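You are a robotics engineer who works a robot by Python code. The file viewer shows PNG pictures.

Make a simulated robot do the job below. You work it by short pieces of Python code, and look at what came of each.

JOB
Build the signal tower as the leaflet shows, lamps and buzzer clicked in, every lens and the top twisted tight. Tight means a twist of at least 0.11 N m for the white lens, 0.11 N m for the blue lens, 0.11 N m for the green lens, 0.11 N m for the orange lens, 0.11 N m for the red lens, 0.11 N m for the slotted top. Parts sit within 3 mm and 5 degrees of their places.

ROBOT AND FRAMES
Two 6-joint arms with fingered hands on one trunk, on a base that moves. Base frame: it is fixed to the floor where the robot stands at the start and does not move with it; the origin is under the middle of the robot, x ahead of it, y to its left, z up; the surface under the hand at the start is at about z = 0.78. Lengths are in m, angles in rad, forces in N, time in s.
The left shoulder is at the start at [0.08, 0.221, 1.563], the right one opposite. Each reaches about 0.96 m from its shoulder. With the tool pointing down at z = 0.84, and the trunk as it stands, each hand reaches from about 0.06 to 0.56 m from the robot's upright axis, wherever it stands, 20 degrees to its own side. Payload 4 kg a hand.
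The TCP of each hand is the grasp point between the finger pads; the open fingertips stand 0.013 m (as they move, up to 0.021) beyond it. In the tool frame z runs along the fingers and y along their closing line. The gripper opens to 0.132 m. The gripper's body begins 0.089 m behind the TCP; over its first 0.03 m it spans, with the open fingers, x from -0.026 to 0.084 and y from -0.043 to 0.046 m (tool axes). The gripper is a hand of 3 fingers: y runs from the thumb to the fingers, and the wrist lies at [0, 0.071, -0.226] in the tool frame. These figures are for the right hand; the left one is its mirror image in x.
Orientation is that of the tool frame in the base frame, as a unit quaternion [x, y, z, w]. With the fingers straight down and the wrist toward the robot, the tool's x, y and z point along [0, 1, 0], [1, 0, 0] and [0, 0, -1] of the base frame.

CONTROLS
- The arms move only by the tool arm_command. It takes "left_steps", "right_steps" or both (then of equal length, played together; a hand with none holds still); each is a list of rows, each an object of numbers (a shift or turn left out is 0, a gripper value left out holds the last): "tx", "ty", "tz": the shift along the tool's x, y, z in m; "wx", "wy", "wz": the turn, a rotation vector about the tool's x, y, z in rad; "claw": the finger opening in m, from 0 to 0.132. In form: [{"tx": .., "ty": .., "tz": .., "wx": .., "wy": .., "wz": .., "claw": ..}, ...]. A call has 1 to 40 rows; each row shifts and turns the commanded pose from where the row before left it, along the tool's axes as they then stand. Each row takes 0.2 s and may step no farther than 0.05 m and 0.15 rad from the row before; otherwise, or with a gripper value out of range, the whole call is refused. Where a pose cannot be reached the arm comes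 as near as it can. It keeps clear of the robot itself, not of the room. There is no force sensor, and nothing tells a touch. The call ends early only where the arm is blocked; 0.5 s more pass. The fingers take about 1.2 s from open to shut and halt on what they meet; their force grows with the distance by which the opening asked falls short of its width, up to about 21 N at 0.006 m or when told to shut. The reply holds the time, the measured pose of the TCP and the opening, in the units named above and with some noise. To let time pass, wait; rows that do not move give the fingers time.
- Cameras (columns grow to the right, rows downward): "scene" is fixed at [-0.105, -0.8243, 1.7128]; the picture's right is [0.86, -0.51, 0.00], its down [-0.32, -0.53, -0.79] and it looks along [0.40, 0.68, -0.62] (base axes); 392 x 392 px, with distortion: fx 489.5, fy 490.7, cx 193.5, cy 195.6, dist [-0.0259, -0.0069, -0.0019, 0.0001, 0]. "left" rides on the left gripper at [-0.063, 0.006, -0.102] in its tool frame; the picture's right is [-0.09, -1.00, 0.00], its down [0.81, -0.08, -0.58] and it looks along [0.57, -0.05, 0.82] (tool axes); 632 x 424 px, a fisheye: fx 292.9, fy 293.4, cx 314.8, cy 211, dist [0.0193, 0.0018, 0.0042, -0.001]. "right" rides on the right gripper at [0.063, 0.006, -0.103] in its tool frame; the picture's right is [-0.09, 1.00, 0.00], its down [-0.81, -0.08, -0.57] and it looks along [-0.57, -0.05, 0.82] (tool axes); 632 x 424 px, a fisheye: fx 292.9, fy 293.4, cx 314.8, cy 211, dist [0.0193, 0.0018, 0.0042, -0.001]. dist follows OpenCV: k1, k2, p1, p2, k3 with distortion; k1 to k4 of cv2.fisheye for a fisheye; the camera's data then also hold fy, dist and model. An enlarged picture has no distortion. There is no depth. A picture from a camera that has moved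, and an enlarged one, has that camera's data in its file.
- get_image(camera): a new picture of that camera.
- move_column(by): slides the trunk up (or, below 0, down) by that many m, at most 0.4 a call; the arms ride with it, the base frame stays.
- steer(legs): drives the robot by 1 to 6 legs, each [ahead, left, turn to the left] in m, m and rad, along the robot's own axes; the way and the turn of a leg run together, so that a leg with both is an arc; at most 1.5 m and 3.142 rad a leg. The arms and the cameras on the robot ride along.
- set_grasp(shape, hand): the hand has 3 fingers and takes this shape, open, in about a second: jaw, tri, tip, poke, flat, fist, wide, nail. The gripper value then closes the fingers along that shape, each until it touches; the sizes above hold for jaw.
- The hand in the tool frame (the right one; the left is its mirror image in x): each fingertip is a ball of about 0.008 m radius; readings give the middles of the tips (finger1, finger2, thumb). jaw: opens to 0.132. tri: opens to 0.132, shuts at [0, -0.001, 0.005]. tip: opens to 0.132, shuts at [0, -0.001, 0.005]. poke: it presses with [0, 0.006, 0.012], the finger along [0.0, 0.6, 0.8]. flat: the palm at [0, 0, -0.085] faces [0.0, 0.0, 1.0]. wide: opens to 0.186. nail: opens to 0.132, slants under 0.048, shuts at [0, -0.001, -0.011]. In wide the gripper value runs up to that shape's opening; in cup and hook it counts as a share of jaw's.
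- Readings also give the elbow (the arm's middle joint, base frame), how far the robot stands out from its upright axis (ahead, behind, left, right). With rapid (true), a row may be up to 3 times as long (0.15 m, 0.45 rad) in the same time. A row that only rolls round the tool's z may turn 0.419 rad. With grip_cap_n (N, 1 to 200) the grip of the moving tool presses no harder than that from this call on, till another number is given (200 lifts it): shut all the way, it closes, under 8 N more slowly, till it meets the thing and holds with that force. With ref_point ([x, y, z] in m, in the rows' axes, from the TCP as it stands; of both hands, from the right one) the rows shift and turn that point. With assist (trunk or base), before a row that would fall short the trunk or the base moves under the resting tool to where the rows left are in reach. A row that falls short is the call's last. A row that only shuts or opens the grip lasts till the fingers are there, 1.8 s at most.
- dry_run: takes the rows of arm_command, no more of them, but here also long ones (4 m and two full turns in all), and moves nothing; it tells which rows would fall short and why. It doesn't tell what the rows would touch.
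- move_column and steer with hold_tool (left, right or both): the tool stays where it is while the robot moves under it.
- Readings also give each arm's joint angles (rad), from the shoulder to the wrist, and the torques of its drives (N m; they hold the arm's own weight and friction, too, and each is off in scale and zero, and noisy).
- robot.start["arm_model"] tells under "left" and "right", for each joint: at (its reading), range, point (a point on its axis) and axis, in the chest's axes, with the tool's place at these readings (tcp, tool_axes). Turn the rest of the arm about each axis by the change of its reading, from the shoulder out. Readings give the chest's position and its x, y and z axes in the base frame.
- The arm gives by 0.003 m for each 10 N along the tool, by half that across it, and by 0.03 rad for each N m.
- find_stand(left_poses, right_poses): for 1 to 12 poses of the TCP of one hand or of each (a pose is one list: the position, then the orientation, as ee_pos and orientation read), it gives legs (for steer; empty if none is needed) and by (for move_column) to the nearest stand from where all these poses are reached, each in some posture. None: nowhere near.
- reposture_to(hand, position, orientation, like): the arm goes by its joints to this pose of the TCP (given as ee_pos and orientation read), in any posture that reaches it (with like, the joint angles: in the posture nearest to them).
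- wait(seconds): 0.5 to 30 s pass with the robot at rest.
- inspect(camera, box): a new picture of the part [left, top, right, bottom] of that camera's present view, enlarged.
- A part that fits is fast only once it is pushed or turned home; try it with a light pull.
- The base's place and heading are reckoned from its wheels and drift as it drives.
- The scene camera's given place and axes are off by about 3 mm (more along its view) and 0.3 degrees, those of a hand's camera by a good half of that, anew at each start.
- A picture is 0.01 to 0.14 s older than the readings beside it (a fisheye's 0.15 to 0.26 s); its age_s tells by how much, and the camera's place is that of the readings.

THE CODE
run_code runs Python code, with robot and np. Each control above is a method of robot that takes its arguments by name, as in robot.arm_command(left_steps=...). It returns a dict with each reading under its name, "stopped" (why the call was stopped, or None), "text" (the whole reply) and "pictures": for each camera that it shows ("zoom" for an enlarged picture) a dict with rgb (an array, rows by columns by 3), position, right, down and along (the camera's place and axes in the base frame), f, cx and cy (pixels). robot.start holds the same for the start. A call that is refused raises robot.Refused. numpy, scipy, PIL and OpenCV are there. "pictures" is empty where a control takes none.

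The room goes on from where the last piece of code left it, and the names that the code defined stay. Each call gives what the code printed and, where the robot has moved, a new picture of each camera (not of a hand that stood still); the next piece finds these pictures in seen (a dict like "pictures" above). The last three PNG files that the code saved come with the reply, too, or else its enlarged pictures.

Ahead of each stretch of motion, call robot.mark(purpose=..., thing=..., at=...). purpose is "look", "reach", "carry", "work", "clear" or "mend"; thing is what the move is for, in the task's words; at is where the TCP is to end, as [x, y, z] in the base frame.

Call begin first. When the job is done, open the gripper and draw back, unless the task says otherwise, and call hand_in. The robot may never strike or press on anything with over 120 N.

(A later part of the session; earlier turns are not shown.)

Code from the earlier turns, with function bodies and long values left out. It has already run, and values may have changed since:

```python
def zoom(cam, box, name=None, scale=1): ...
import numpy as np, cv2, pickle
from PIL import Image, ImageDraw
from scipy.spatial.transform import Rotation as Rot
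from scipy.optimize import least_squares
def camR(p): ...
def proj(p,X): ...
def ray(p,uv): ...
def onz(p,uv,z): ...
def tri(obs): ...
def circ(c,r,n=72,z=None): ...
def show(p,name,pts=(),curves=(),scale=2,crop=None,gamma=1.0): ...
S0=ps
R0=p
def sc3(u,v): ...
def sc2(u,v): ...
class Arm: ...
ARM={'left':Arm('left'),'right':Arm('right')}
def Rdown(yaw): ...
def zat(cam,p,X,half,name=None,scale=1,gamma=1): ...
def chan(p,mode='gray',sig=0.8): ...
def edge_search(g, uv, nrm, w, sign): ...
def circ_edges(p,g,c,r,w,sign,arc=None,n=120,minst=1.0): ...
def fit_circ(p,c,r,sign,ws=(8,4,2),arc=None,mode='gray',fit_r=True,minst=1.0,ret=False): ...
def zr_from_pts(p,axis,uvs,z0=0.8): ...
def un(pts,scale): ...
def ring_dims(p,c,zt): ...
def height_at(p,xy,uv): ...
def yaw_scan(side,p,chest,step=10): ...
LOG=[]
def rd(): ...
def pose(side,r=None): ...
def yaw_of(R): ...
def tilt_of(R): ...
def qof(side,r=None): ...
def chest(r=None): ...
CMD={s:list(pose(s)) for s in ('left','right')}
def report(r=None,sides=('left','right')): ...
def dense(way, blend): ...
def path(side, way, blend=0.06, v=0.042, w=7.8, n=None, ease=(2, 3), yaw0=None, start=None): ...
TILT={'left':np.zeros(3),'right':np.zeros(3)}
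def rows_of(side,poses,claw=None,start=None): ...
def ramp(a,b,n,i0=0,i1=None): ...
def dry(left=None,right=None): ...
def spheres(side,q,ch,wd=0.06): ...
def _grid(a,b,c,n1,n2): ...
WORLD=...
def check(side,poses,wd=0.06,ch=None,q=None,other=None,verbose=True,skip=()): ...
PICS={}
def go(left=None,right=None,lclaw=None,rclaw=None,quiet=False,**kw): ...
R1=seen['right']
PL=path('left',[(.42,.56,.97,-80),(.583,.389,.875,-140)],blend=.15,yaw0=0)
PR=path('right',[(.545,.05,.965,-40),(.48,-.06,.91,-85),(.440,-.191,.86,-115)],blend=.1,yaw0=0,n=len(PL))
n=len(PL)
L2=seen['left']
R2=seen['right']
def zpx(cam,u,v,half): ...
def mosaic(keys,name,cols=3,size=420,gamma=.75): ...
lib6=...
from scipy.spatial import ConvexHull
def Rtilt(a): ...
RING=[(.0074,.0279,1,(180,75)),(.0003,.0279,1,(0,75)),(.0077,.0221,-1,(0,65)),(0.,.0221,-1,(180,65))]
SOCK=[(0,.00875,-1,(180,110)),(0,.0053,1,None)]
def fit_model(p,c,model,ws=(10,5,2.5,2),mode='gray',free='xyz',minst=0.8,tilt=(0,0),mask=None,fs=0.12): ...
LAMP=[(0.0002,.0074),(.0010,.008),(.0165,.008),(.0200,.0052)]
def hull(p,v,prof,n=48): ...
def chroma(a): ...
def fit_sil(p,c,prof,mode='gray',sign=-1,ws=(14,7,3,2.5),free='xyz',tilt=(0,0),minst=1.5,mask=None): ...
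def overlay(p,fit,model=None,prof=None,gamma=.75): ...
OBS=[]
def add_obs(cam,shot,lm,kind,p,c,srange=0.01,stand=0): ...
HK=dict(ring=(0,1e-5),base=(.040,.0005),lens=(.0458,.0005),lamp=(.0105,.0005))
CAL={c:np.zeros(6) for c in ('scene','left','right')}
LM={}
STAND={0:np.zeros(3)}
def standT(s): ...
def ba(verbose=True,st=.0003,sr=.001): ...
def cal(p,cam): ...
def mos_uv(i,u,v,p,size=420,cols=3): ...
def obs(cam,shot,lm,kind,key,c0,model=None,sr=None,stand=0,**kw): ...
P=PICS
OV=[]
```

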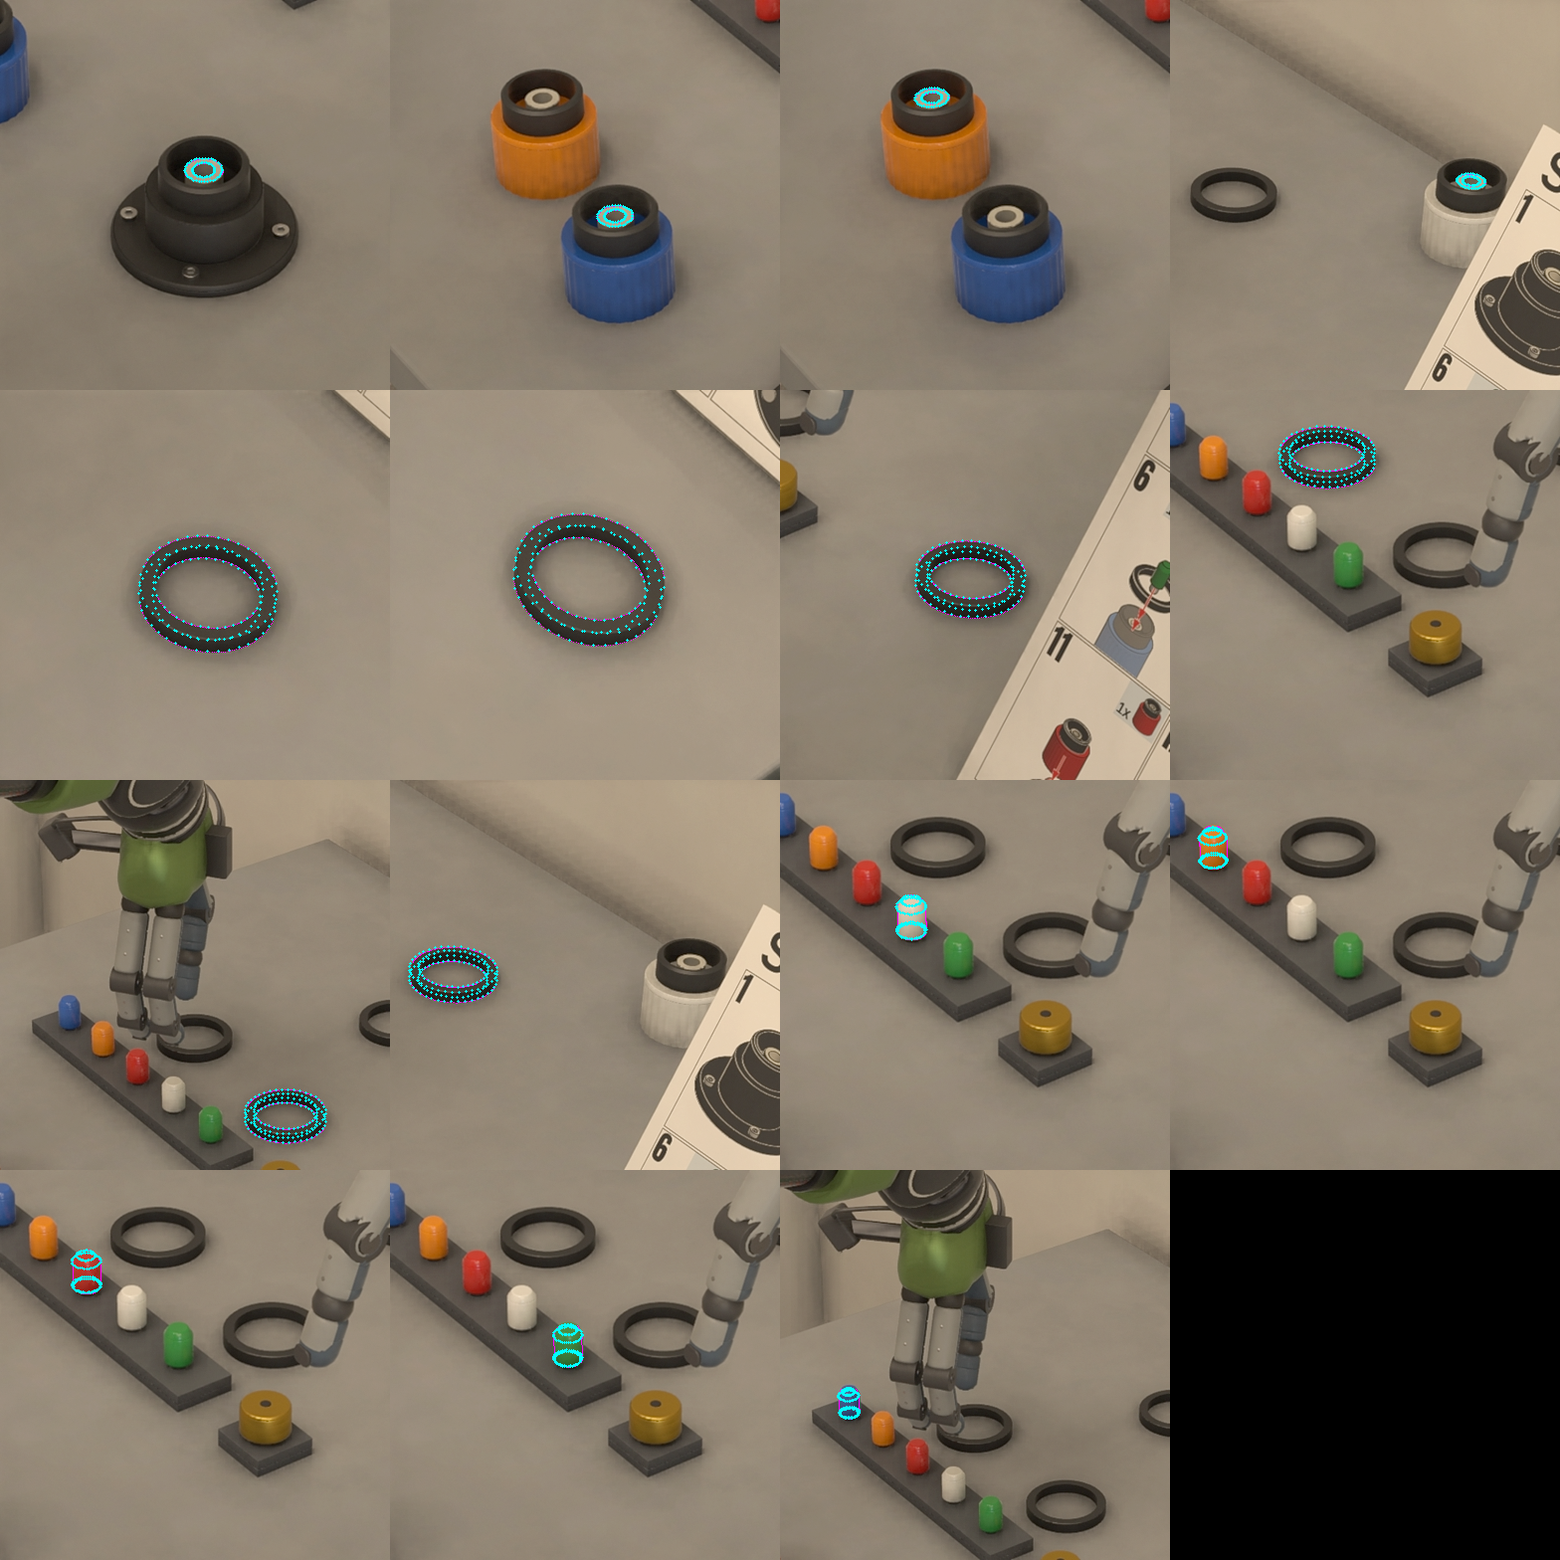

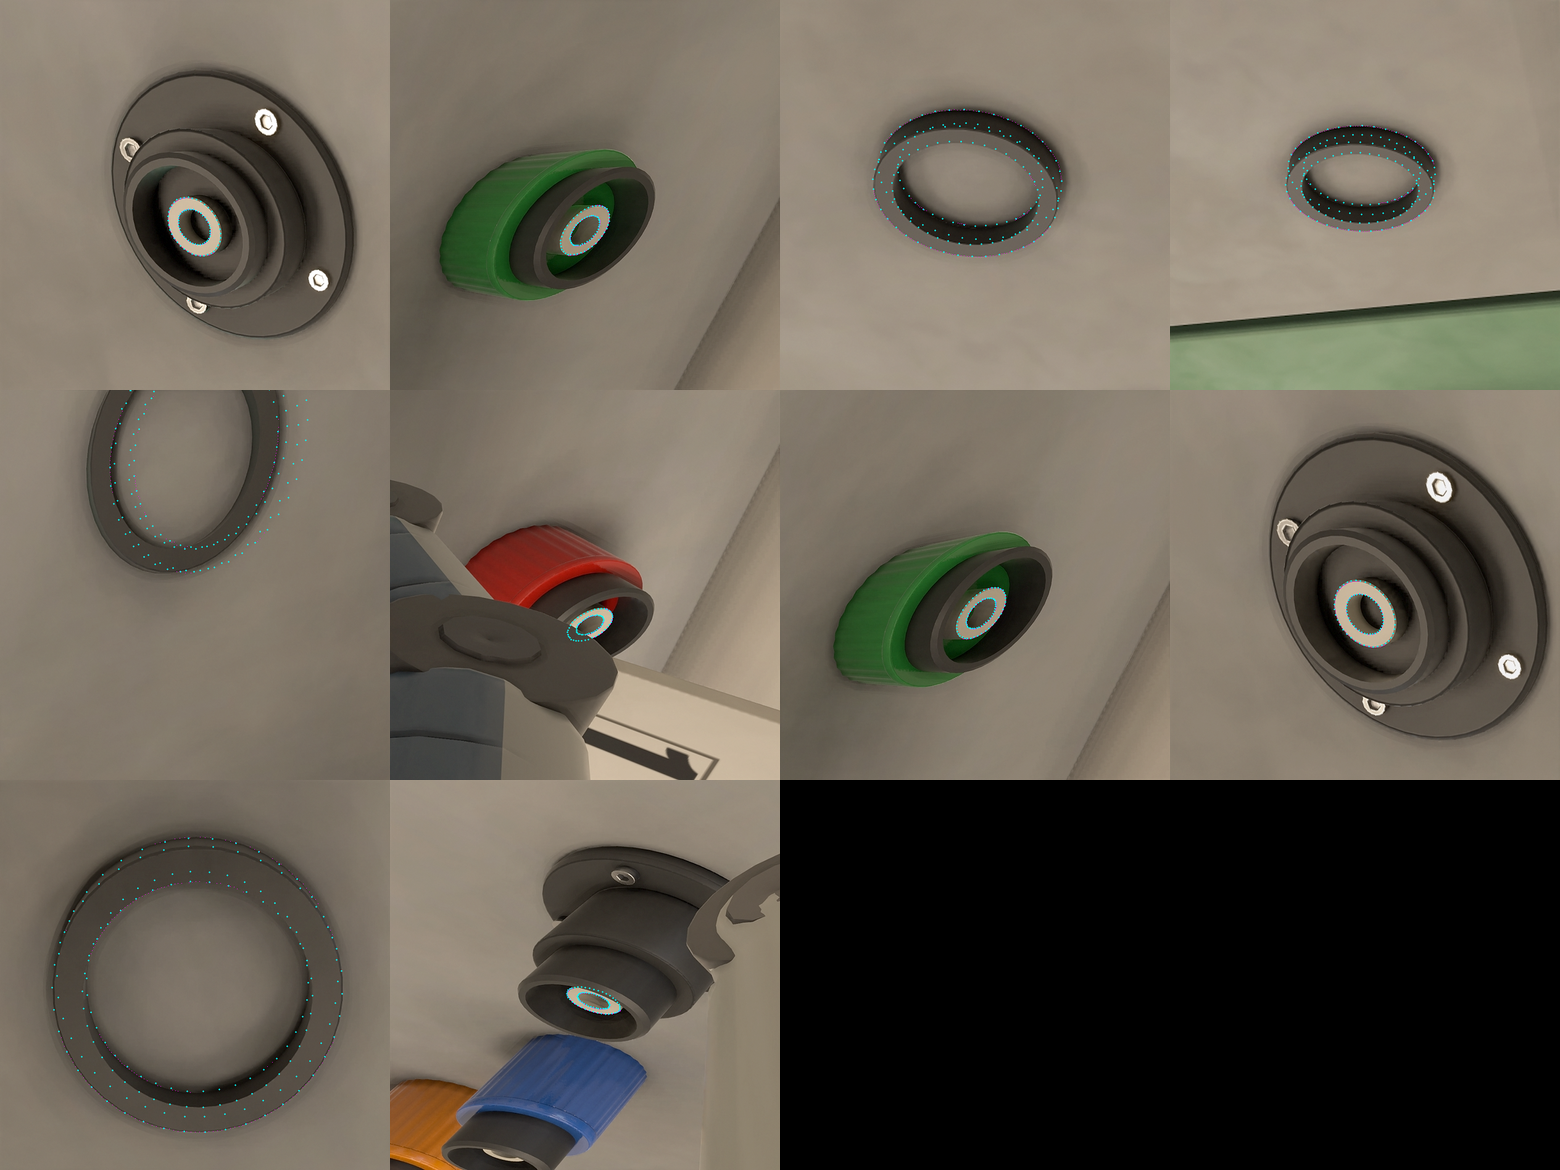

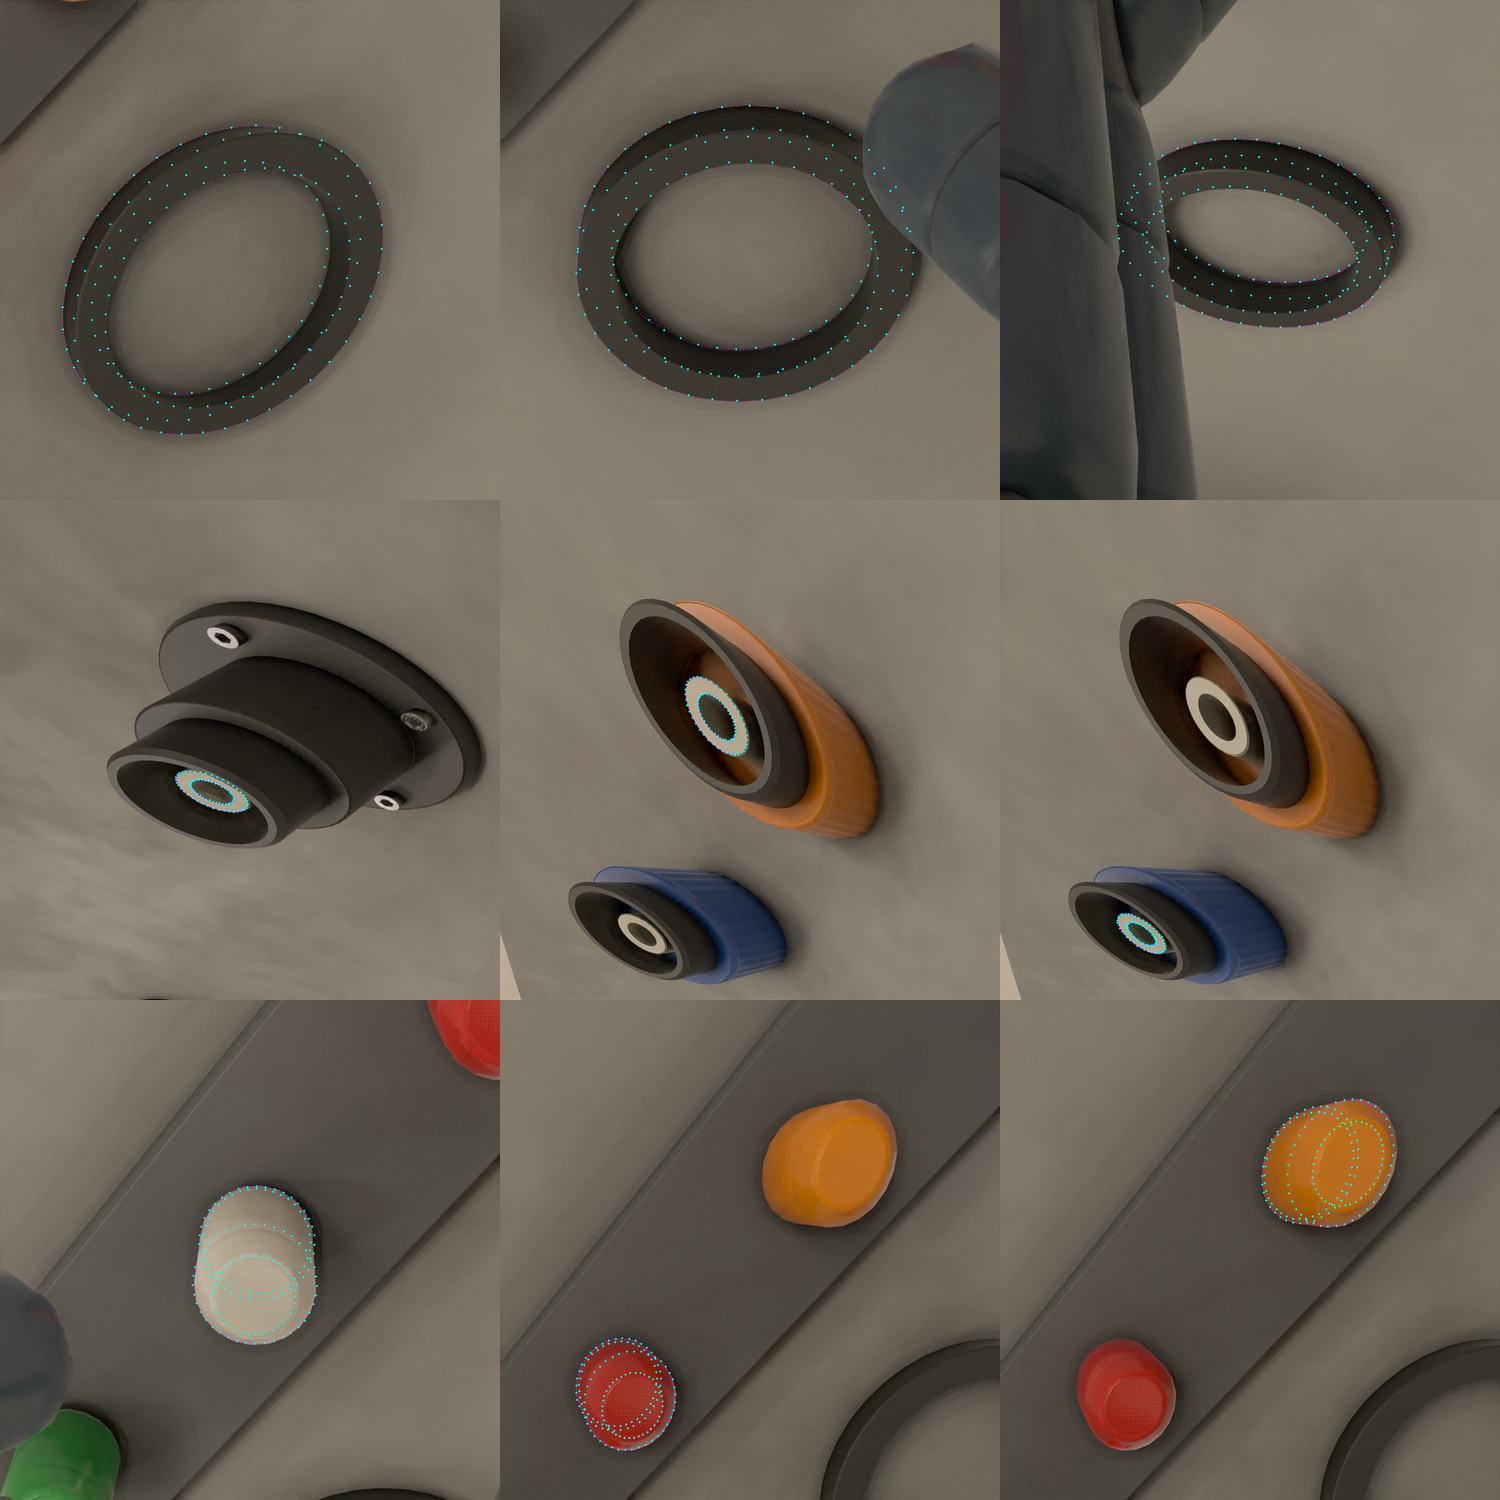

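```python
OBS[:]=[o for o in OBS if not (o['cam']=='right' and o['shot']==0 and o['lm']=='r4')]
for o in OBS:
    if o['kind']=='lamp' and o['cam']=='scene': o['sr']=0.1
    if o['kind']=='ring' and o['cam']=='scene': o['sr']=0.01
HK['lamp']=(.0115,.003)
ba(2)
# lamp spacing and the holder as a check
print([np.linalg.norm(LM[a]-LM[b]).round(4) for a,b in (('lb','lo'),('lo','lr'),('lr','lw'),('lw','lg'))])
pc=cal(PICS['s_la'],'scene'); A=onz(pc,un([(429,582)],2.4),LM['zt']); B=onz(pc,un([(557,531)],2.4),LM['zt']); hh=height_at(pc,A,un([(429,544)],2.4))
print(A,B,(A+B)/2,hh-LM['zt'])
u=(LM['lb']-LM['lg'])[:2]; u/=np.linalg.norm(u); print('offset of lamp line from holder middle',np.cross(u,((A+B)/2-LM['lg'])[:2]))
```

```text
cost 14.2 zt 0.7789 +- 1.47
scene [-2.2  3.2  1.2  1.2 -2.4  4.5] +- [2.2 2.2 3.  1.4 1.6 2.1]
left [-0.8  1.  -0.7  0.4  1.7 -0.4] +- [1.2 1.1 1.4 1.9 2.  1.8]
right [-0.1  0.4  1.1 -2.9  4.7  1.2] +- [0.7 1.  1.3 1.8 2.1 2. ]
{'base': (np.float64(0.0403), np.float64(-0.06)), 'lamp': (np.float64(0.0137), np.float64(-0.35)), 'lens': (np.float64(0.0462), np.float64(-0.0)), 'ring': (np.float64(-0.0), np.float64(-0.63))} {}
base [0.4389 0.1092 0.8192] [0.5 0.5]
blue [0.3949 0.2633 0.8251] [0.7 0.8]
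green [0.8202 0.0903 0.8251] [1.4 0.9]
lb [0.5694 0.5191 0.7926] [1.2 1.5]
lg [0.5825 0.3397 0.7926] [0.9 1.2]
lo [0.573  0.4746 0.7926] [1.  1.2]
lr [0.5764 0.4298 0.7926] [0.9 1.2]
lw [0.5796 0.385  0.7926] [0.9 1.1]
orange [0.4098 0.3764 0.8251] [0.9 1. ]
r1 [0.6455 0.4688 0.7789] [1.1 1.3]
r2 [0.6479 0.3467 0.7789] [0.9 1.1]
r3 [0.7841 0.4088 0.7789] [1.3 1.6]
r4 [0.6452 0.1566 0.7789] [0.8 0.8]
rA [ 0.4379 -0.193   0.7789] [0.5 0.5]
rB [ 0.4715 -0.3406  0.7789] [0.8 0.9]
red [ 0.8663 -0.1053  0.8251] [1.7 1.3]
white [0.8782 0.2879 0.8251] [1.6 1.9]
[('scene', 0, 'base', np.float64(0.01), np.float64(0.13)), ('scene', 0, 'blue', np.float64(0.11), np.float64(0.15)), ('scene', 0, 'orange', np.float64(0.1), np.float64(-0.04)), ('scene', 0, 'white', np.float64(0.0), np.float64(0.06)), ('scene', 0, 'rA', np.float64(0.16), np.float64(0.59)), ('scene', 0, 'rB', np.float64(0.1), np.float64(0.24)), ('scene', 0, 'r4', np.float64(0.09), np.float64(0.66)), ('scene', 0, 'r1', np.float64(0.08), np.float64(0.29)), ('scene', 0, 'r2', np.float64(0.18), np.float64(0.3)), ('scene', 0, 'r3', np.float64(0.01), np.float64(-0.79)), ('scene', 0, 'lw', np.float64(0.01), np.float64(-2.52)), ('scene', 0, 'lo', np.float64(0.08), np.float64(1.37)), ('scene', 0, 'lr', np.float64(0.09), np.float64(-1.31)), ('scene', 0, 'lg', np.float64(0.0), np.float64(3.39)), ('scene', 0, 'lb', np.float64(0.0), np.float64(9.61)), ('right', 0, 'base', np.float64(0.14), np.float64(0.01)), ('right', 0, 'green', np.float64(0.06), np.float64(-0.26)), ('right', 0, 'rA', np.float64(0.01), np.float64(-0.16)), ('right', 0, 'rB', np.float64(0.11), np.float64(-0.4)), ('right', 1, 'red', np.float64(0.0), np.float64(0.65)), ('right', 1, 'green', np.float64(0.06), np.float64(-0.23)), ('right', 1, 'base', np.float64(0.09), np.float64(-0.17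)), ('right', 2, 'rA', np.float64(0.03), np.float64(0.34)), ('right', 2, 'base', np.float64(0.07), np.float64(-0.25)), ('left', 2, 'r1', np.float64(0.01), np.float64(0.41)), ('left', 2, 'r2', np.float64(0.02), np.float64(0.13)), ('left', 2, 'r4', np.float64(0.04), np.float64(-0.85)), ('left', 2, 'base', np.float64(0.04), np.float64(0.14)), ('left', 2, 'orange', np.float64(0.02), np.float64(-0.18)), ('left', 2, 'blue', np.float64(0.03), np.float64(-0.16)), ('left', 2, 'lw', np.float64(0.0), np.float64(-1.29)), ('left', 2, 'lr', np.float64(0.01), np.float64(-0.36)), ('left', 2, 'lo', np.float64(0.01), np.float64(0.55))]
('left', 2) [-0.   0.  -0.   0.   0.2 -0. ]
('right', 0) [ 0.2 -0.2 -0.3  0.3  0.5  1. ]
('right', 1) [-0.1  0.2  0.2 -1.  -0.4 -0.8]
('right', 2) [-0.  -0.   0.   0.3  0.4 -0.1]
[np.float64(0.0446), np.float64(0.0449), np.float64(0.045), np.float64(0.0454)]
[0.5672 0.3146 0.7789] [0.6023 0.3167 0.7789] [0.5848 0.3156 0.7789] 0.010377306539520625
offset of lamp line from holder middle -0.0005054563120609193
at 7 s; pictures: none, as the robot has not moved
```

```python
def sync(side,rot=False):
    p,R=pose(side); CMD[side][0]=p
    if rot: CMD[side][1]=R
def tcp_for(c,yaw,yc,z,xc=0):
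    R=Rdown(yaw); q=np.array(c[:2])-R[:2,1]*yc-R[:2,0]*xc; return (q[0],q[1],z,yaw)
for k,kk in (('orange',.028),('blue',.028),('white',.028),('green',.028),('red',.028)): WORLD['cyl'][k]=(LM[k][0],LM[k][1],LM['zt']+.051,kk)
for k in ('lw','lg','lr','lo','lb'): WORLD['cyl'][k]=(LM[k][0],LM[k][1],LM[k][2]+.02,.008)
def spheres(side,q,ch,wd=0.06):
    a=ARM[side]; t,R,Ps,As=a.fk(q,True); cp,C=ch
    t=C@t+cp; R=C@R; Ps=Ps@C.T+cp; S=[]
    for u in np.linspace(.3,1,5): S.append(('upper',Ps[1]+(Ps[2]-Ps[1])*u,0.075))
    for u in np.linspace(0,1,7): S.append(('fore',Ps[3]+(Ps[4]-Ps[3])*u,0.045))
    S.append(('wrist',Ps[4],0.06)); S.append(('wrist2',Ps[5],0.04))
    m=1 if side=='right' else -1
    S.append(('palm',t+R@[0,0,-0.125],0.046)); S.append(('cam',t+R@[m*0.068,0.006,-0.108],0.02))
    yt=wd/2+.008; yk=0.045+0.2*wd
    for y,z,rr in ((.03,-.09,.012),((.03+yk)/2,-.065,.012),(yk,-.04,.013),((yk*1.2+yt*.8)/2,-.018,.011),(yt,.005,.008)):
        for x,sg in ((0.012,1),(-0.012,1),(0,-1)): S.append(('finger',t+R@[x,sg*y,z],rr))
    return S
sync('left'); sync('right')
TILT['right']=Rdown(-115)[:,0]*np.radians(-1.1)   # thumb and finger tips level
Rt=Rot.from_rotvec(TILT['right']).as_matrix()@Rdown(-115); print('tip heights',(Rt@[0,.034,.0055])[2],(Rt@[0,-.036,.0041])[2])
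gl=tcp_for(LM['lw'],-140,.002,LM['lw'][2]+.015+.0045)
gr=tcp_for(LM['rA'],-115,.0004,LM['zt']+.0125)
PL=path('left',[gl[:2]+(gl[2]+.03,-140),gl],v=.018,blend=.01); PR=path('right',[gr[:2]+(gr[2]+.03,-115),gr],v=.018,blend=.01)
qr=check('right',PR,.076); ql=check('left',PL,.04,other=qr); dry(PL,PR)
```

```text
tip heights -0.004846273375079594 -0.0047903523460875695
right: n=7 ikerr 0.0000 margin 0.802 (5, 0) maxdq 0.07 qend [ 0.09 -0.01  1.18  0.75 -1.04  1.56] {}
left: n=6 ikerr 0.0000 margin 0.517 (6, 0) maxdq 0.10 qend [ 0.27  0.4   0.67 -0.6  -0.5  -2.26] {'lw': (0.013, 'finger', 5), 'lg': (0.009, 'finger', 5), 'lr': (0.021, 'finger', 5), 'lo': (0.057, 'finger', 5)}
dry: every row is in reach
left fingertips at the last pose, as now bent (base frame): [[0.554, 0.378, 0.806], [0.569, 0.359, 0.806], [0.605, 0.405, 0.808]]
right fingertips at the last pose, as now bent (base frame): [[0.43, -0.238, 0.786], [0.408, -0.228, 0.786], [0.458, -0.148, 0.787]]
at 7 s; pictures: scene
```

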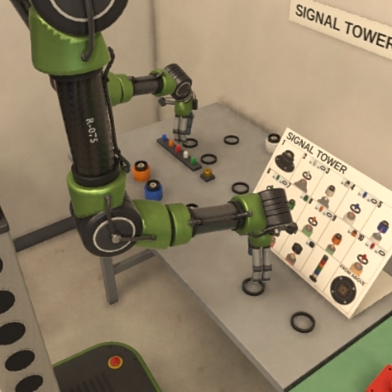

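```python
robot.mark(purpose='reach',thing='white lamp (left hand) and first ring (right hand)',at=list(map(float,gl[:3])))
r=go(PL,PR)
L3=robot.get_image(camera='left')['pictures']['left']; R3=robot.get_image(camera='right')['pictures']['right']
PICS['l3_lamp']=zat('left',L3,LM['lw']+[0,0,.01],60); PICS['r3_rA']=zat('right',R3,LM['rA'],110)
PICS['s3_l']=zat('scene',S0,LM['lw']+[0,0,.02],32); PICS['s3_r']=zat('scene',S0,LM['rA']+[0,0,.02],32)
mosaic(['l3_lamp','r3_rA','s3_l','s3_r'],'a.png',cols=2,size=632)
```

```text
t 9.8 stopped None chest [0.001, 0.0027, 1.5637] base [-0.0035, -0.0006, 0.004]
 left: p [0.5828 0.3862 0.8124] yaw -140.1 tilt [0.15 0.06] w 0.0398 | meas-cmd mm [ 1.7 -0.1  0.3] rot deg [ 0.06 -0.15 -0.05]
    tips [[-0.0119, 0.0281, 0.0044], [0.0121, 0.028, 0.0055], [-0.0002, -0.0292, 0.0042]] q [ 0.26   0.393  0.693 -0.595 -0.508 -2.264] tq [ 0.18 20.31  7.73 -0.39  0.33  0.19]
 right: p [ 0.4401 -0.1898  0.7988] yaw -115.3 tilt [-0.48 -2.12] w 0.0766 | meas-cmd mm [2.  2.9 7.4] rot deg [-1.13  0.   -0.29]
    tips [[0.012, 0.0474, 0.0046], [-0.0118, 0.0463, 0.0054], [0.0001, -0.0472, 0.0041]] q [ 0.075 -0.026  1.223  0.716 -1.049  1.613] tq [ 1.26  0.68  2.09 -0.21  0.49 -0.33]
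at 10 s; pictures: scene, right, left, a.png
```

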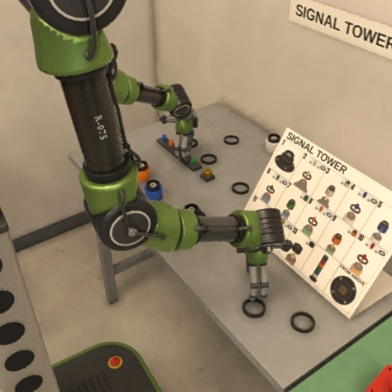

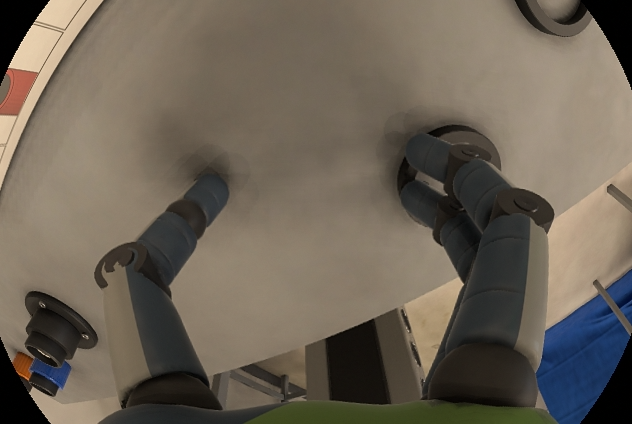

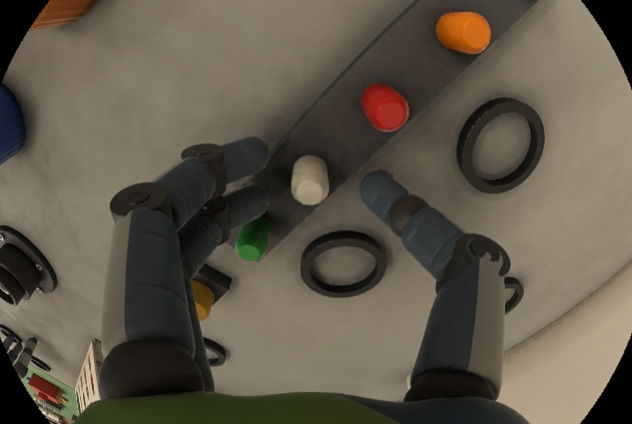

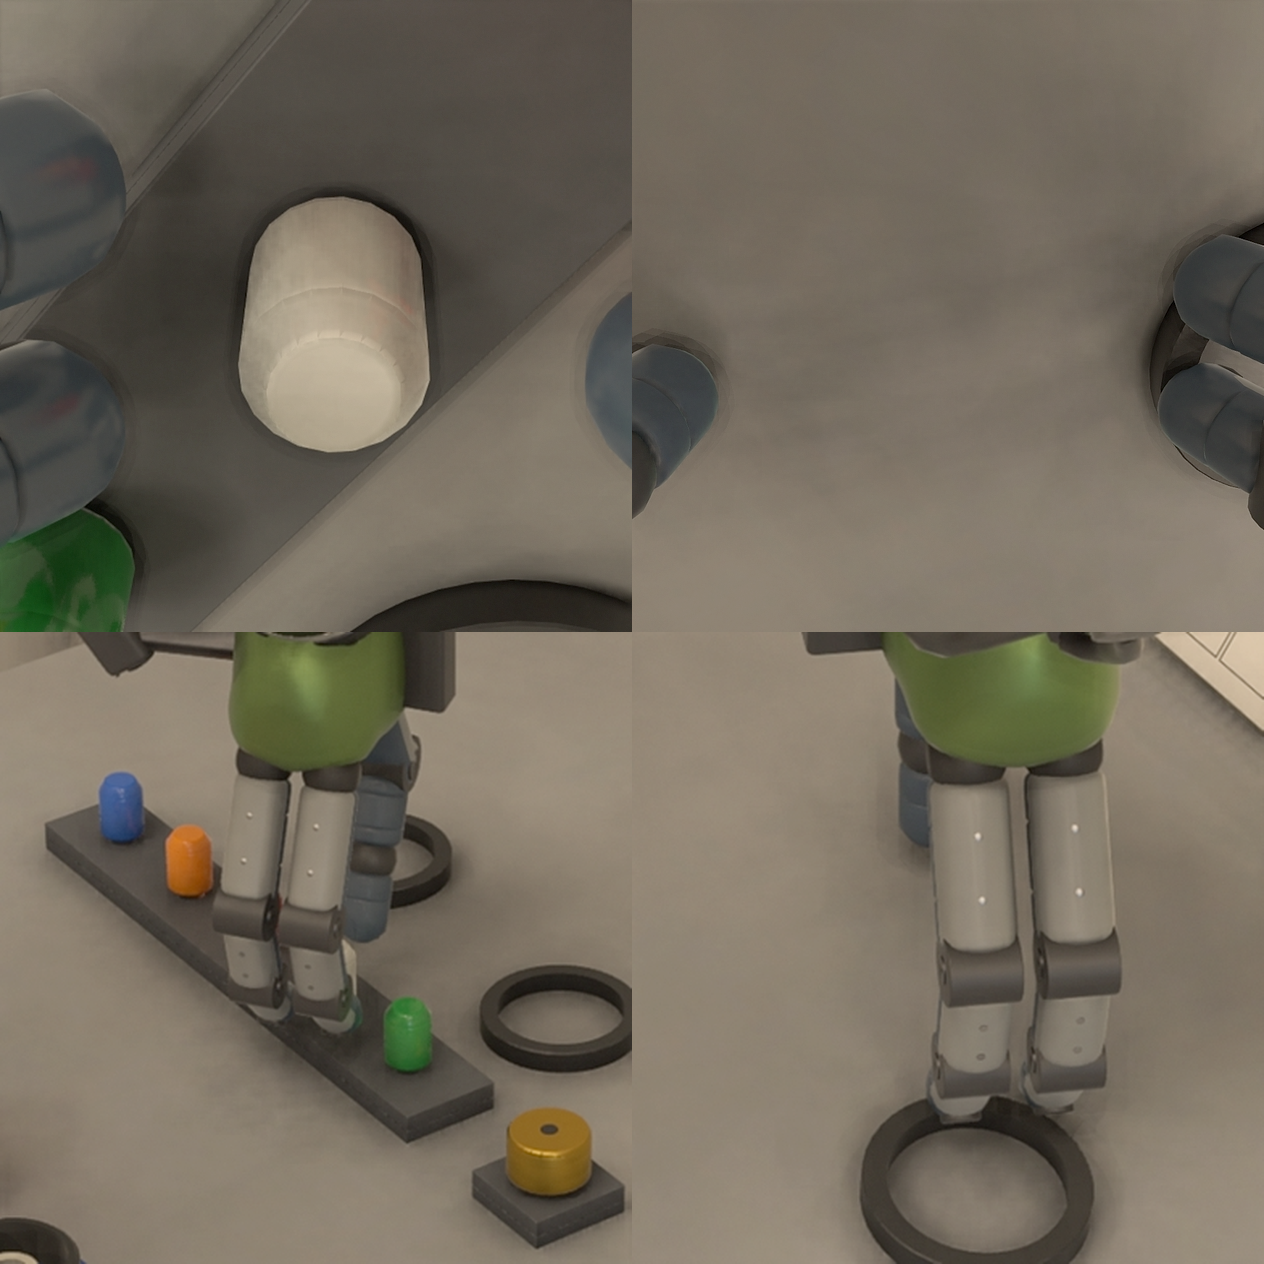

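```python
PICS['s3_rA']=zpx('scene',254,305,32); pc=cal(PICS['s3_rA'],'scene')
c0=onz(cal(S0,'scene'),(254,308),.784)-[0,0,.004]; c0[2]=LM['zt']
f=fit_model(pc,c0,RING,free='xy',ws=(14,7,3,2)); print('ring now',f['c'],f['q'],f['inl']); OV=[overlay(pc,f,RING)]; rA_new=f['c']
S3=robot.get_image(camera='scene')['pictures']['scene']
for nm,uv in dict(r1=(500,145),r2=(344,263)).items():
    PICS['l3_'+nm]=zpx('left',*uv,58); obs('left',3,nm,'ring','l3_'+nm,LM[nm])
PICS['l3_lr']=zpx('left',420,70,75)
obs('left',3,'lw','lamp','l3_lamp',LM['lw'],ws=(20,10,5,3))
obs('left',3,'lr','lamp','l3_lr',LM['lr'],mode=chroma); obs('left',3,'lo','lamp','l3_lr',LM['lo'],mode=chroma)
PICS['r3_base']=zpx('right',58,330,40); obs('right',3,'base','base','r3_base',LM['base'],model=[(-.034,.0445,1,(180,30)),(-.040,.0445,1,(0,80))],ws=(8,4,2)) if False else None
mosaic(OV,'a.png',cols=3,size=450); OV=[]
ba(1)
def in_tool(side,X): p,R=pose(side); return R.T@(np.array(X)-p)
print('lamp in tool',in_tool('left',LM['lw']+[0,0,.015]), LM['lw'])
```

```text
ring now [ 0.4    -0.2478  0.7789] 0.12737998935054978 0.6521739130434783
l3_r1 r1 [0.648  0.4693 0.7764] q 0.039 n 218 inl 1.00
l3_r2 r2 [0.6489 0.3476 0.7779] q 0.060 n 211 inl 1.00
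l3_lamp lw [0.5803 0.3866 0.7941] q 1.055 n 132 inl 0.75
l3_lr lr [0.5784 0.4301 0.7894] q 0.235 n 125 inl 0.95
l3_lr lo [0.5744 0.4741 0.7931] q 0.588 n 131 inl 0.87
cost 27.4 zt 0.7788 +- 1.45
scene [-2.7  3.2 -0.1  1.2 -1.9  4.6] +- [2.3 2.1 3.  1.4 1.7 2.1]
left [-1.2  0.7 -1.5  0.1  3.   0.4] +- [1.2 1.1 1.4 1.9 2.  1.8]
right [ 0.1  0.2  1.  -3.4  4.9  1.7] +- [0.7 1.  1.3 1.8 2.1 2. ]
{'base': (np.float64(0.0402), np.float64(-0.12)), 'lamp': (np.float64(0.0138), np.float64(-0.76)), 'lens': (np.float64(0.0462), np.float64(-0.06)), 'ring': (np.float64(-0.0), np.float64(-0.7))} {}
lamp in tool [-0.001   0.0029  0.0048] [0.58   0.3851 0.7925]
at 10 s; pictures: a.png
```

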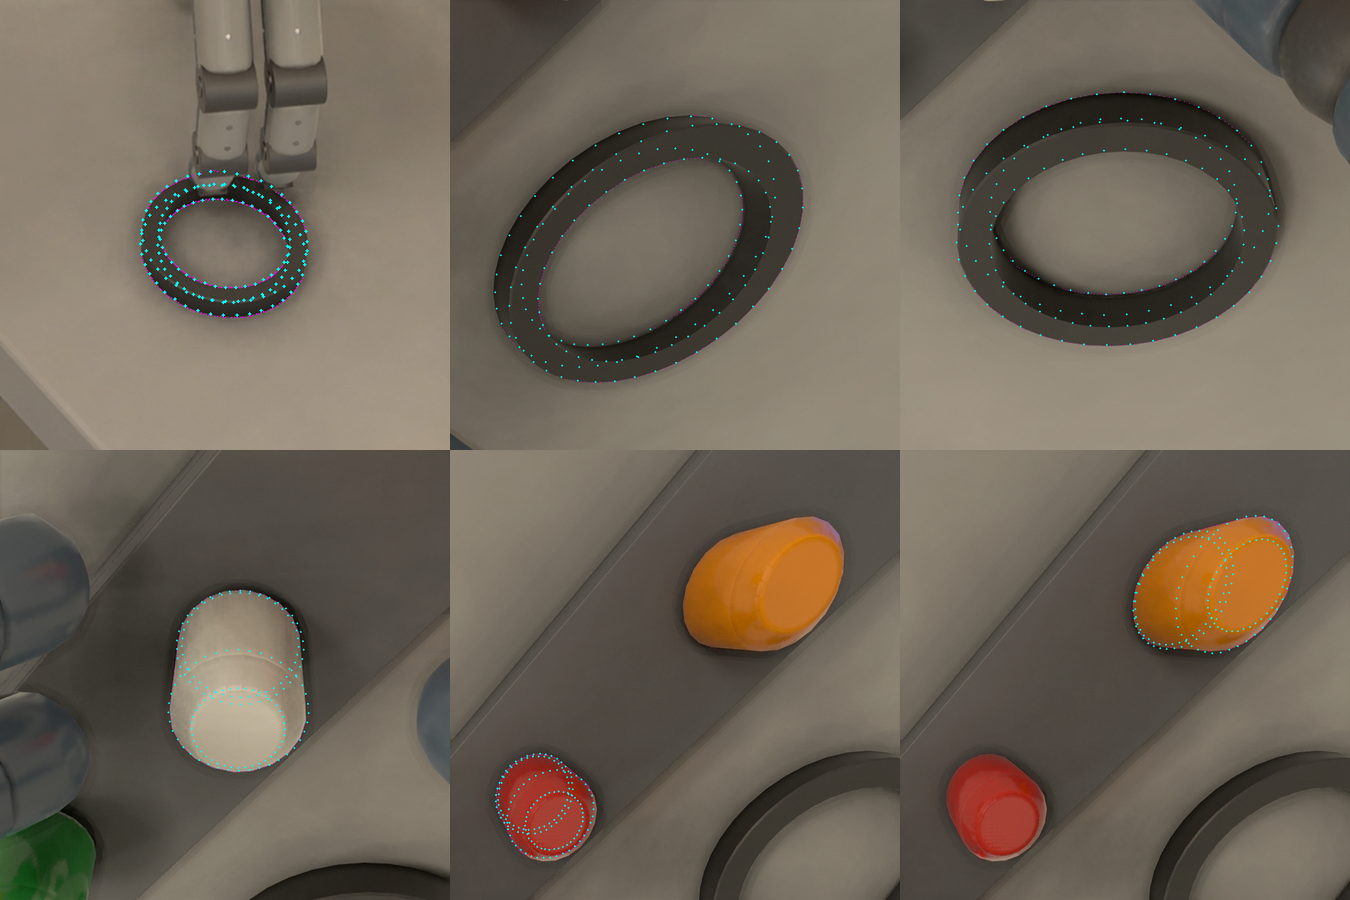

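```python
sync('left')
gl=tcp_for(LM['lw'],-140,.002,LM['lw'][2]+.015+.0045)
PL=path('left',[gl],n=1,ease=(0,0))
gr=tcp_for(rA_new,-115,.0004,.818)
p0=CMD['right'][0]
PR=path('right',[(p0[0],p0[1],.822,-115),gr],v=.025,blend=.015)
print(len(PL),len(PR),np.array([p for p,R in PR]))
robot.mark(purpose='mend',thing='first ring (it lies elsewhere now); the left hand grips the white lamp',at=list(map(float,gr[:3])))
n=len(PR)
r=go(PL,PR,lclaw=[None]+list(np.linspace(.028,0,n-1)),grip_cap_n=15)
```

```text
1 7 [[ 0.4381 -0.1927  0.7965]
 [ 0.4378 -0.193   0.8117]
 [ 0.429  -0.2058  0.821 ]
 [ 0.4175 -0.2224  0.8198]
 [ 0.4079 -0.2363  0.8188]
 [ 0.4021 -0.2446  0.8182]
 [ 0.4002 -0.2474  0.818 ]]
t 12.4 stopped None chest [0.004, -0.0003, 1.563] base [-0.0035, -0.0006, 0.004]
 left: p [0.583  0.3849 0.8109] yaw -140.1 tilt [0.15 0.06] w 0.0069 | meas-cmd mm [ 1.5 -1.5 -1.1] rot deg [ 0.06 -0.15 -0.05]
    tips [[-0.012, 0.0125, 0.0056], [0.0118, 0.0098, 0.0044], [-0.0009, -0.0114, 0.0031]] q [ 0.262  0.384  0.705 -0.588 -0.51  -2.271] tq [ 1.24 19.37  7.85 -0.27  0.07  0.07]
 right: p [ 0.4001 -0.2458  0.8186] yaw -115.1 tilt [-0.42 -0.85] w 0.0767 | meas-cmd mm [-0.1  1.6  0.6] rot deg [ 0.15 -0.04 -0.07]
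    tips [[0.0122, 0.0452, 0.006], [-0.0118, 0.0463, 0.0054], [0.0001, -0.0472, 0.0041]] q [ 0.288 -0.131  1.393  0.719 -1.239  1.484] tq [ 0.97  4.52  7.3   0.71 -0.14 -0.12]
at 12 s; pictures: scene, right, left
```

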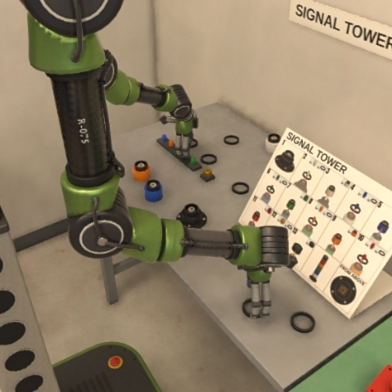

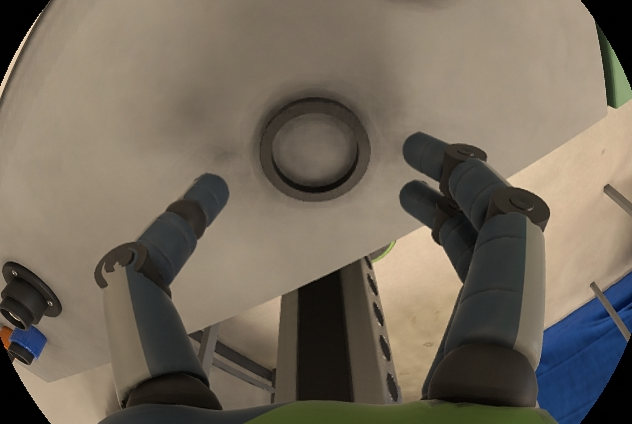

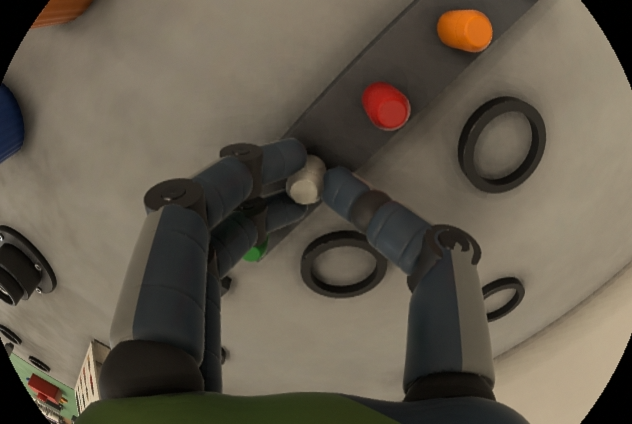

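```python
L4=seen['left']; R4=seen['right']
PICS['l4_lamp']=zpx('left',308,180,45); PICS['r4_rA']=zpx('right',315,150,65)
PICS['l4_r1']=zpx('left',500,145,58); PICS['l4_r2']=zpx('left',344,263,58); PICS['s4_l']=zat('scene',S0,LM['lw']+[0,0,.02],32)
for k in ('r1','r2'):
    f=fit_model(cal(PICS['l4_'+k],'left'),LM[k],RING); g=fit_model(cal(PICS['l3_'+k],'left'),LM[k],RING); h=fit_model(cal(PICS['l2_'+k],'left'),LM[k],RING,ws=(15,8,4,2)); print(k,h['c'],g['c'],f['c'])
f=fit_model(cal(PICS['r4_rA'],'right'),rA_new,RING,ws=(15,8,4,2)); print('ring',f['c'],f['q'],f['inl'],in_tool('right',f['c']))
for nm,side,pic,r_ in (('0','right',R0,robot.start),('1','right',R1,LOG[0]),('2','right',R2,LOG[1]),('3','right',R3,LOG[2]),('4','right',R4,LOG[3]),('2','left',L2,LOG[1]),('3','left',L3,LOG[2]),('4','left',L4,LOG[3])):
    p,R=pose(side,r_); a=ARM[side]; t,Rf=a.fk(qof(side,r_))
    print(side,nm,R.T@(pic['position']-p),(R.T@camR(pic))[:,2],'fk-meas',(t+[0.003,0.001,1.563]-p).round(4))
mosaic(['l4_lamp','s4_l'],'a.png',cols=2,size=700)
```

```text
r1 [0.6446 0.4691 0.7801] [0.647  0.469  0.7785] [0.6455 0.4704 0.7783]
r2 [0.6467 0.3476 0.7805] [0.6482 0.3474 0.7797] [0.648  0.3477 0.7778]
ring [ 0.3999 -0.2478  0.7785] 0.04844813178537556 1.0 [0.0007 0.0013 0.0401]
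right 0 [ 0.0612  0.0045 -0.1017] [-0.5699 -0.0552  0.8198] fk-meas [-0.0014 -0.0034  0.0021]
right 1 [ 0.0634  0.0046 -0.1028] [-0.5727 -0.0547  0.8179] fk-meas [-0.002  -0.0023  0.0035]
right 2 [ 0.0621  0.0065 -0.1028] [-0.5755 -0.0548  0.816 ] fk-meas [-0.0014 -0.0002  0.0017]
right 3 [ 0.0614  0.007  -0.1028] [-0.5719 -0.0512  0.8187] fk-meas [ 0.0006 -0.0017  0.0008]
right 4 [ 0.0623  0.0059 -0.1017] [-0.5734 -0.0516  0.8177] fk-meas [-0.0003 -0.0013  0.0015]
left 2 [-0.0631  0.0057 -0.1028] [ 0.575  -0.0522  0.8165] fk-meas [ 0.0002 -0.0011  0.0038]
left 3 [-0.0634  0.0053 -0.1014] [ 0.5739 -0.0516  0.8173] fk-meas [ 0.001  -0.0012  0.0029]
left 4 [-0.0652  0.0051 -0.102 ] [ 0.5708 -0.0522  0.8195] fk-meas [-0.0018  0.0001  0.0035]
at 12 s; pictures: a.png
```

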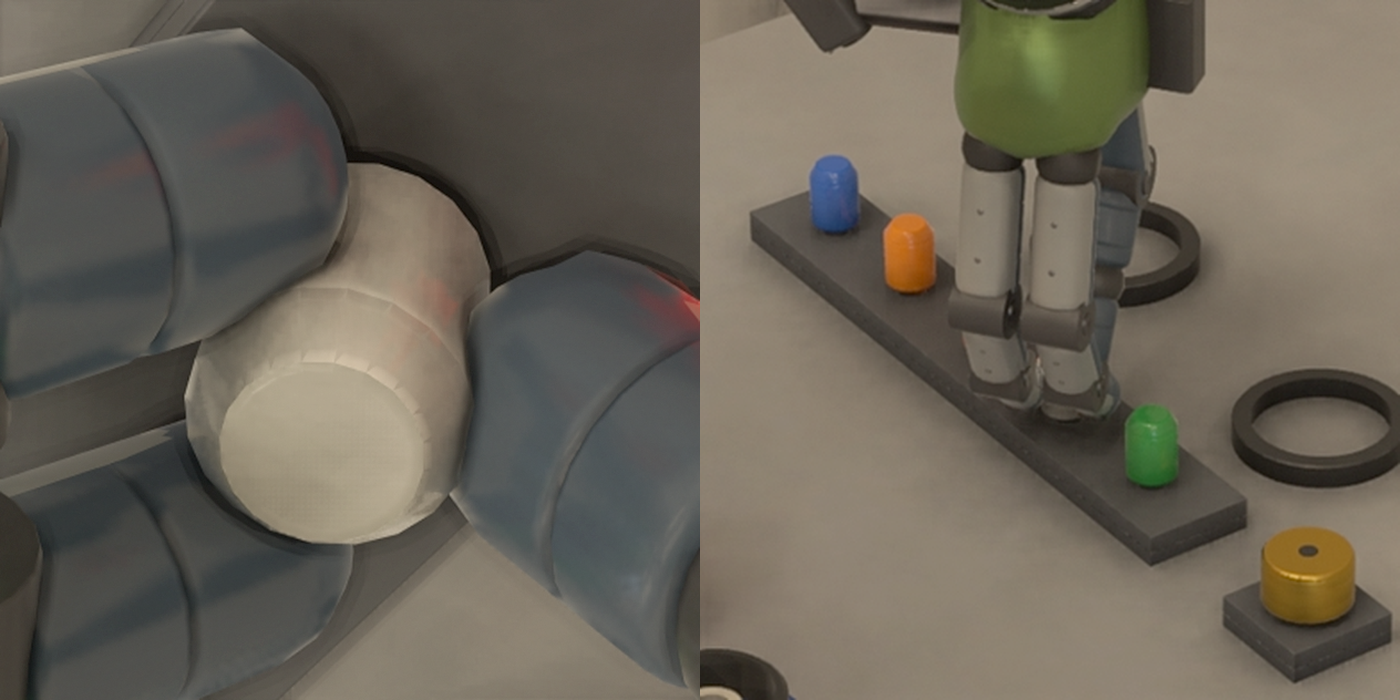

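```python
def ba2(v=1): ba(v,st=.0006,sr=.0015)
ba2()
# lamp profile from the untouched view
p3=cal(PICS['l3_lamp'],'left')
f3=fit_sil(p3,LM['lw'],LAMP,free='xy',ws=(20,10,5,3)); c=f3['c']; print(c,f3['q'],f3['inl'])
for nm,pts in dict(top=[(266,395),(403,395),(335,343),(335,449)],seam=[(335,287),(260,320),(410,320)],bottom=[(335,197),(252,262),(418,262)],cyltop=[(239,368),(430,368)]).items():
    print(nm,zr_from_pts(p3,c,np.array(pts,float),.81)[0]-[c[2],0])
p4=cal(PICS['l4_lamp'],'left')
k=632/700
def notfinger(p):
    a=p['rgb'].astype(float); return a
f4=fit_sil(p4,c+[.001,.001,0],LAMP,free='xyab',tilt=(-.10,-.09),ws=(14,8,4,3),mask=lambda e:~(((e[:,0]<340*k)&(e[:,1]<340*k))|((e[:,0]>440*k)&(e[:,1]>290*k)&(e[:,1]<490*k))))
print(f4['c'],np.degrees(f4['tilt']),f4['q'],f4['inl'])
R=pose('left')[1]; print('tilt along tool x,y',np.degrees(f4['tilt'])@R[:2,:2])
mosaic([overlay(p3,f3,prof=LAMP),overlay(p4,f4,prof=LAMP)],'a.png',cols=2,size=700)
```

```text
cost 20.5 zt 0.7787 +- 1.49
scene [-2.5  3.4  0.4  1.3 -2.1  4.5] +- [2.3 2.2 3.1 1.4 1.7 2.1]
left [-1.1  0.7 -1.5  0.7  2.3  0. ] +- [1.2 1.1 1.4 2.  2.1 1.9]
right [ 0.1  0.4  1.1 -2.4  4.4  1.3] +- [0.8 1.  1.3 2.  2.3 2.1]
{'base': (np.float64(0.0402), np.float64(-0.12)), 'lamp': (np.float64(0.0138), np.float64(-0.77)), 'lens': (np.float64(0.0462), np.float64(-0.05)), 'ring': (np.float64(-0.0), np.float64(-0.68))} {}
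[0.5809 0.3846 0.7925] 0.30580590174150757 0.9743589743589743
top [0.0205 0.0053]
seam [0.016  0.0078]
bottom [-0.0012  0.0078]
cyltop [0.0115 0.0088]
[0.5778 0.386  0.7925] [ 8.6164 -5.1197] 0.39154924794490853 0.8947368421052632
tilt along tool x,y [ 9.4573 -3.3186]
at 12 s; pictures: a.png
```

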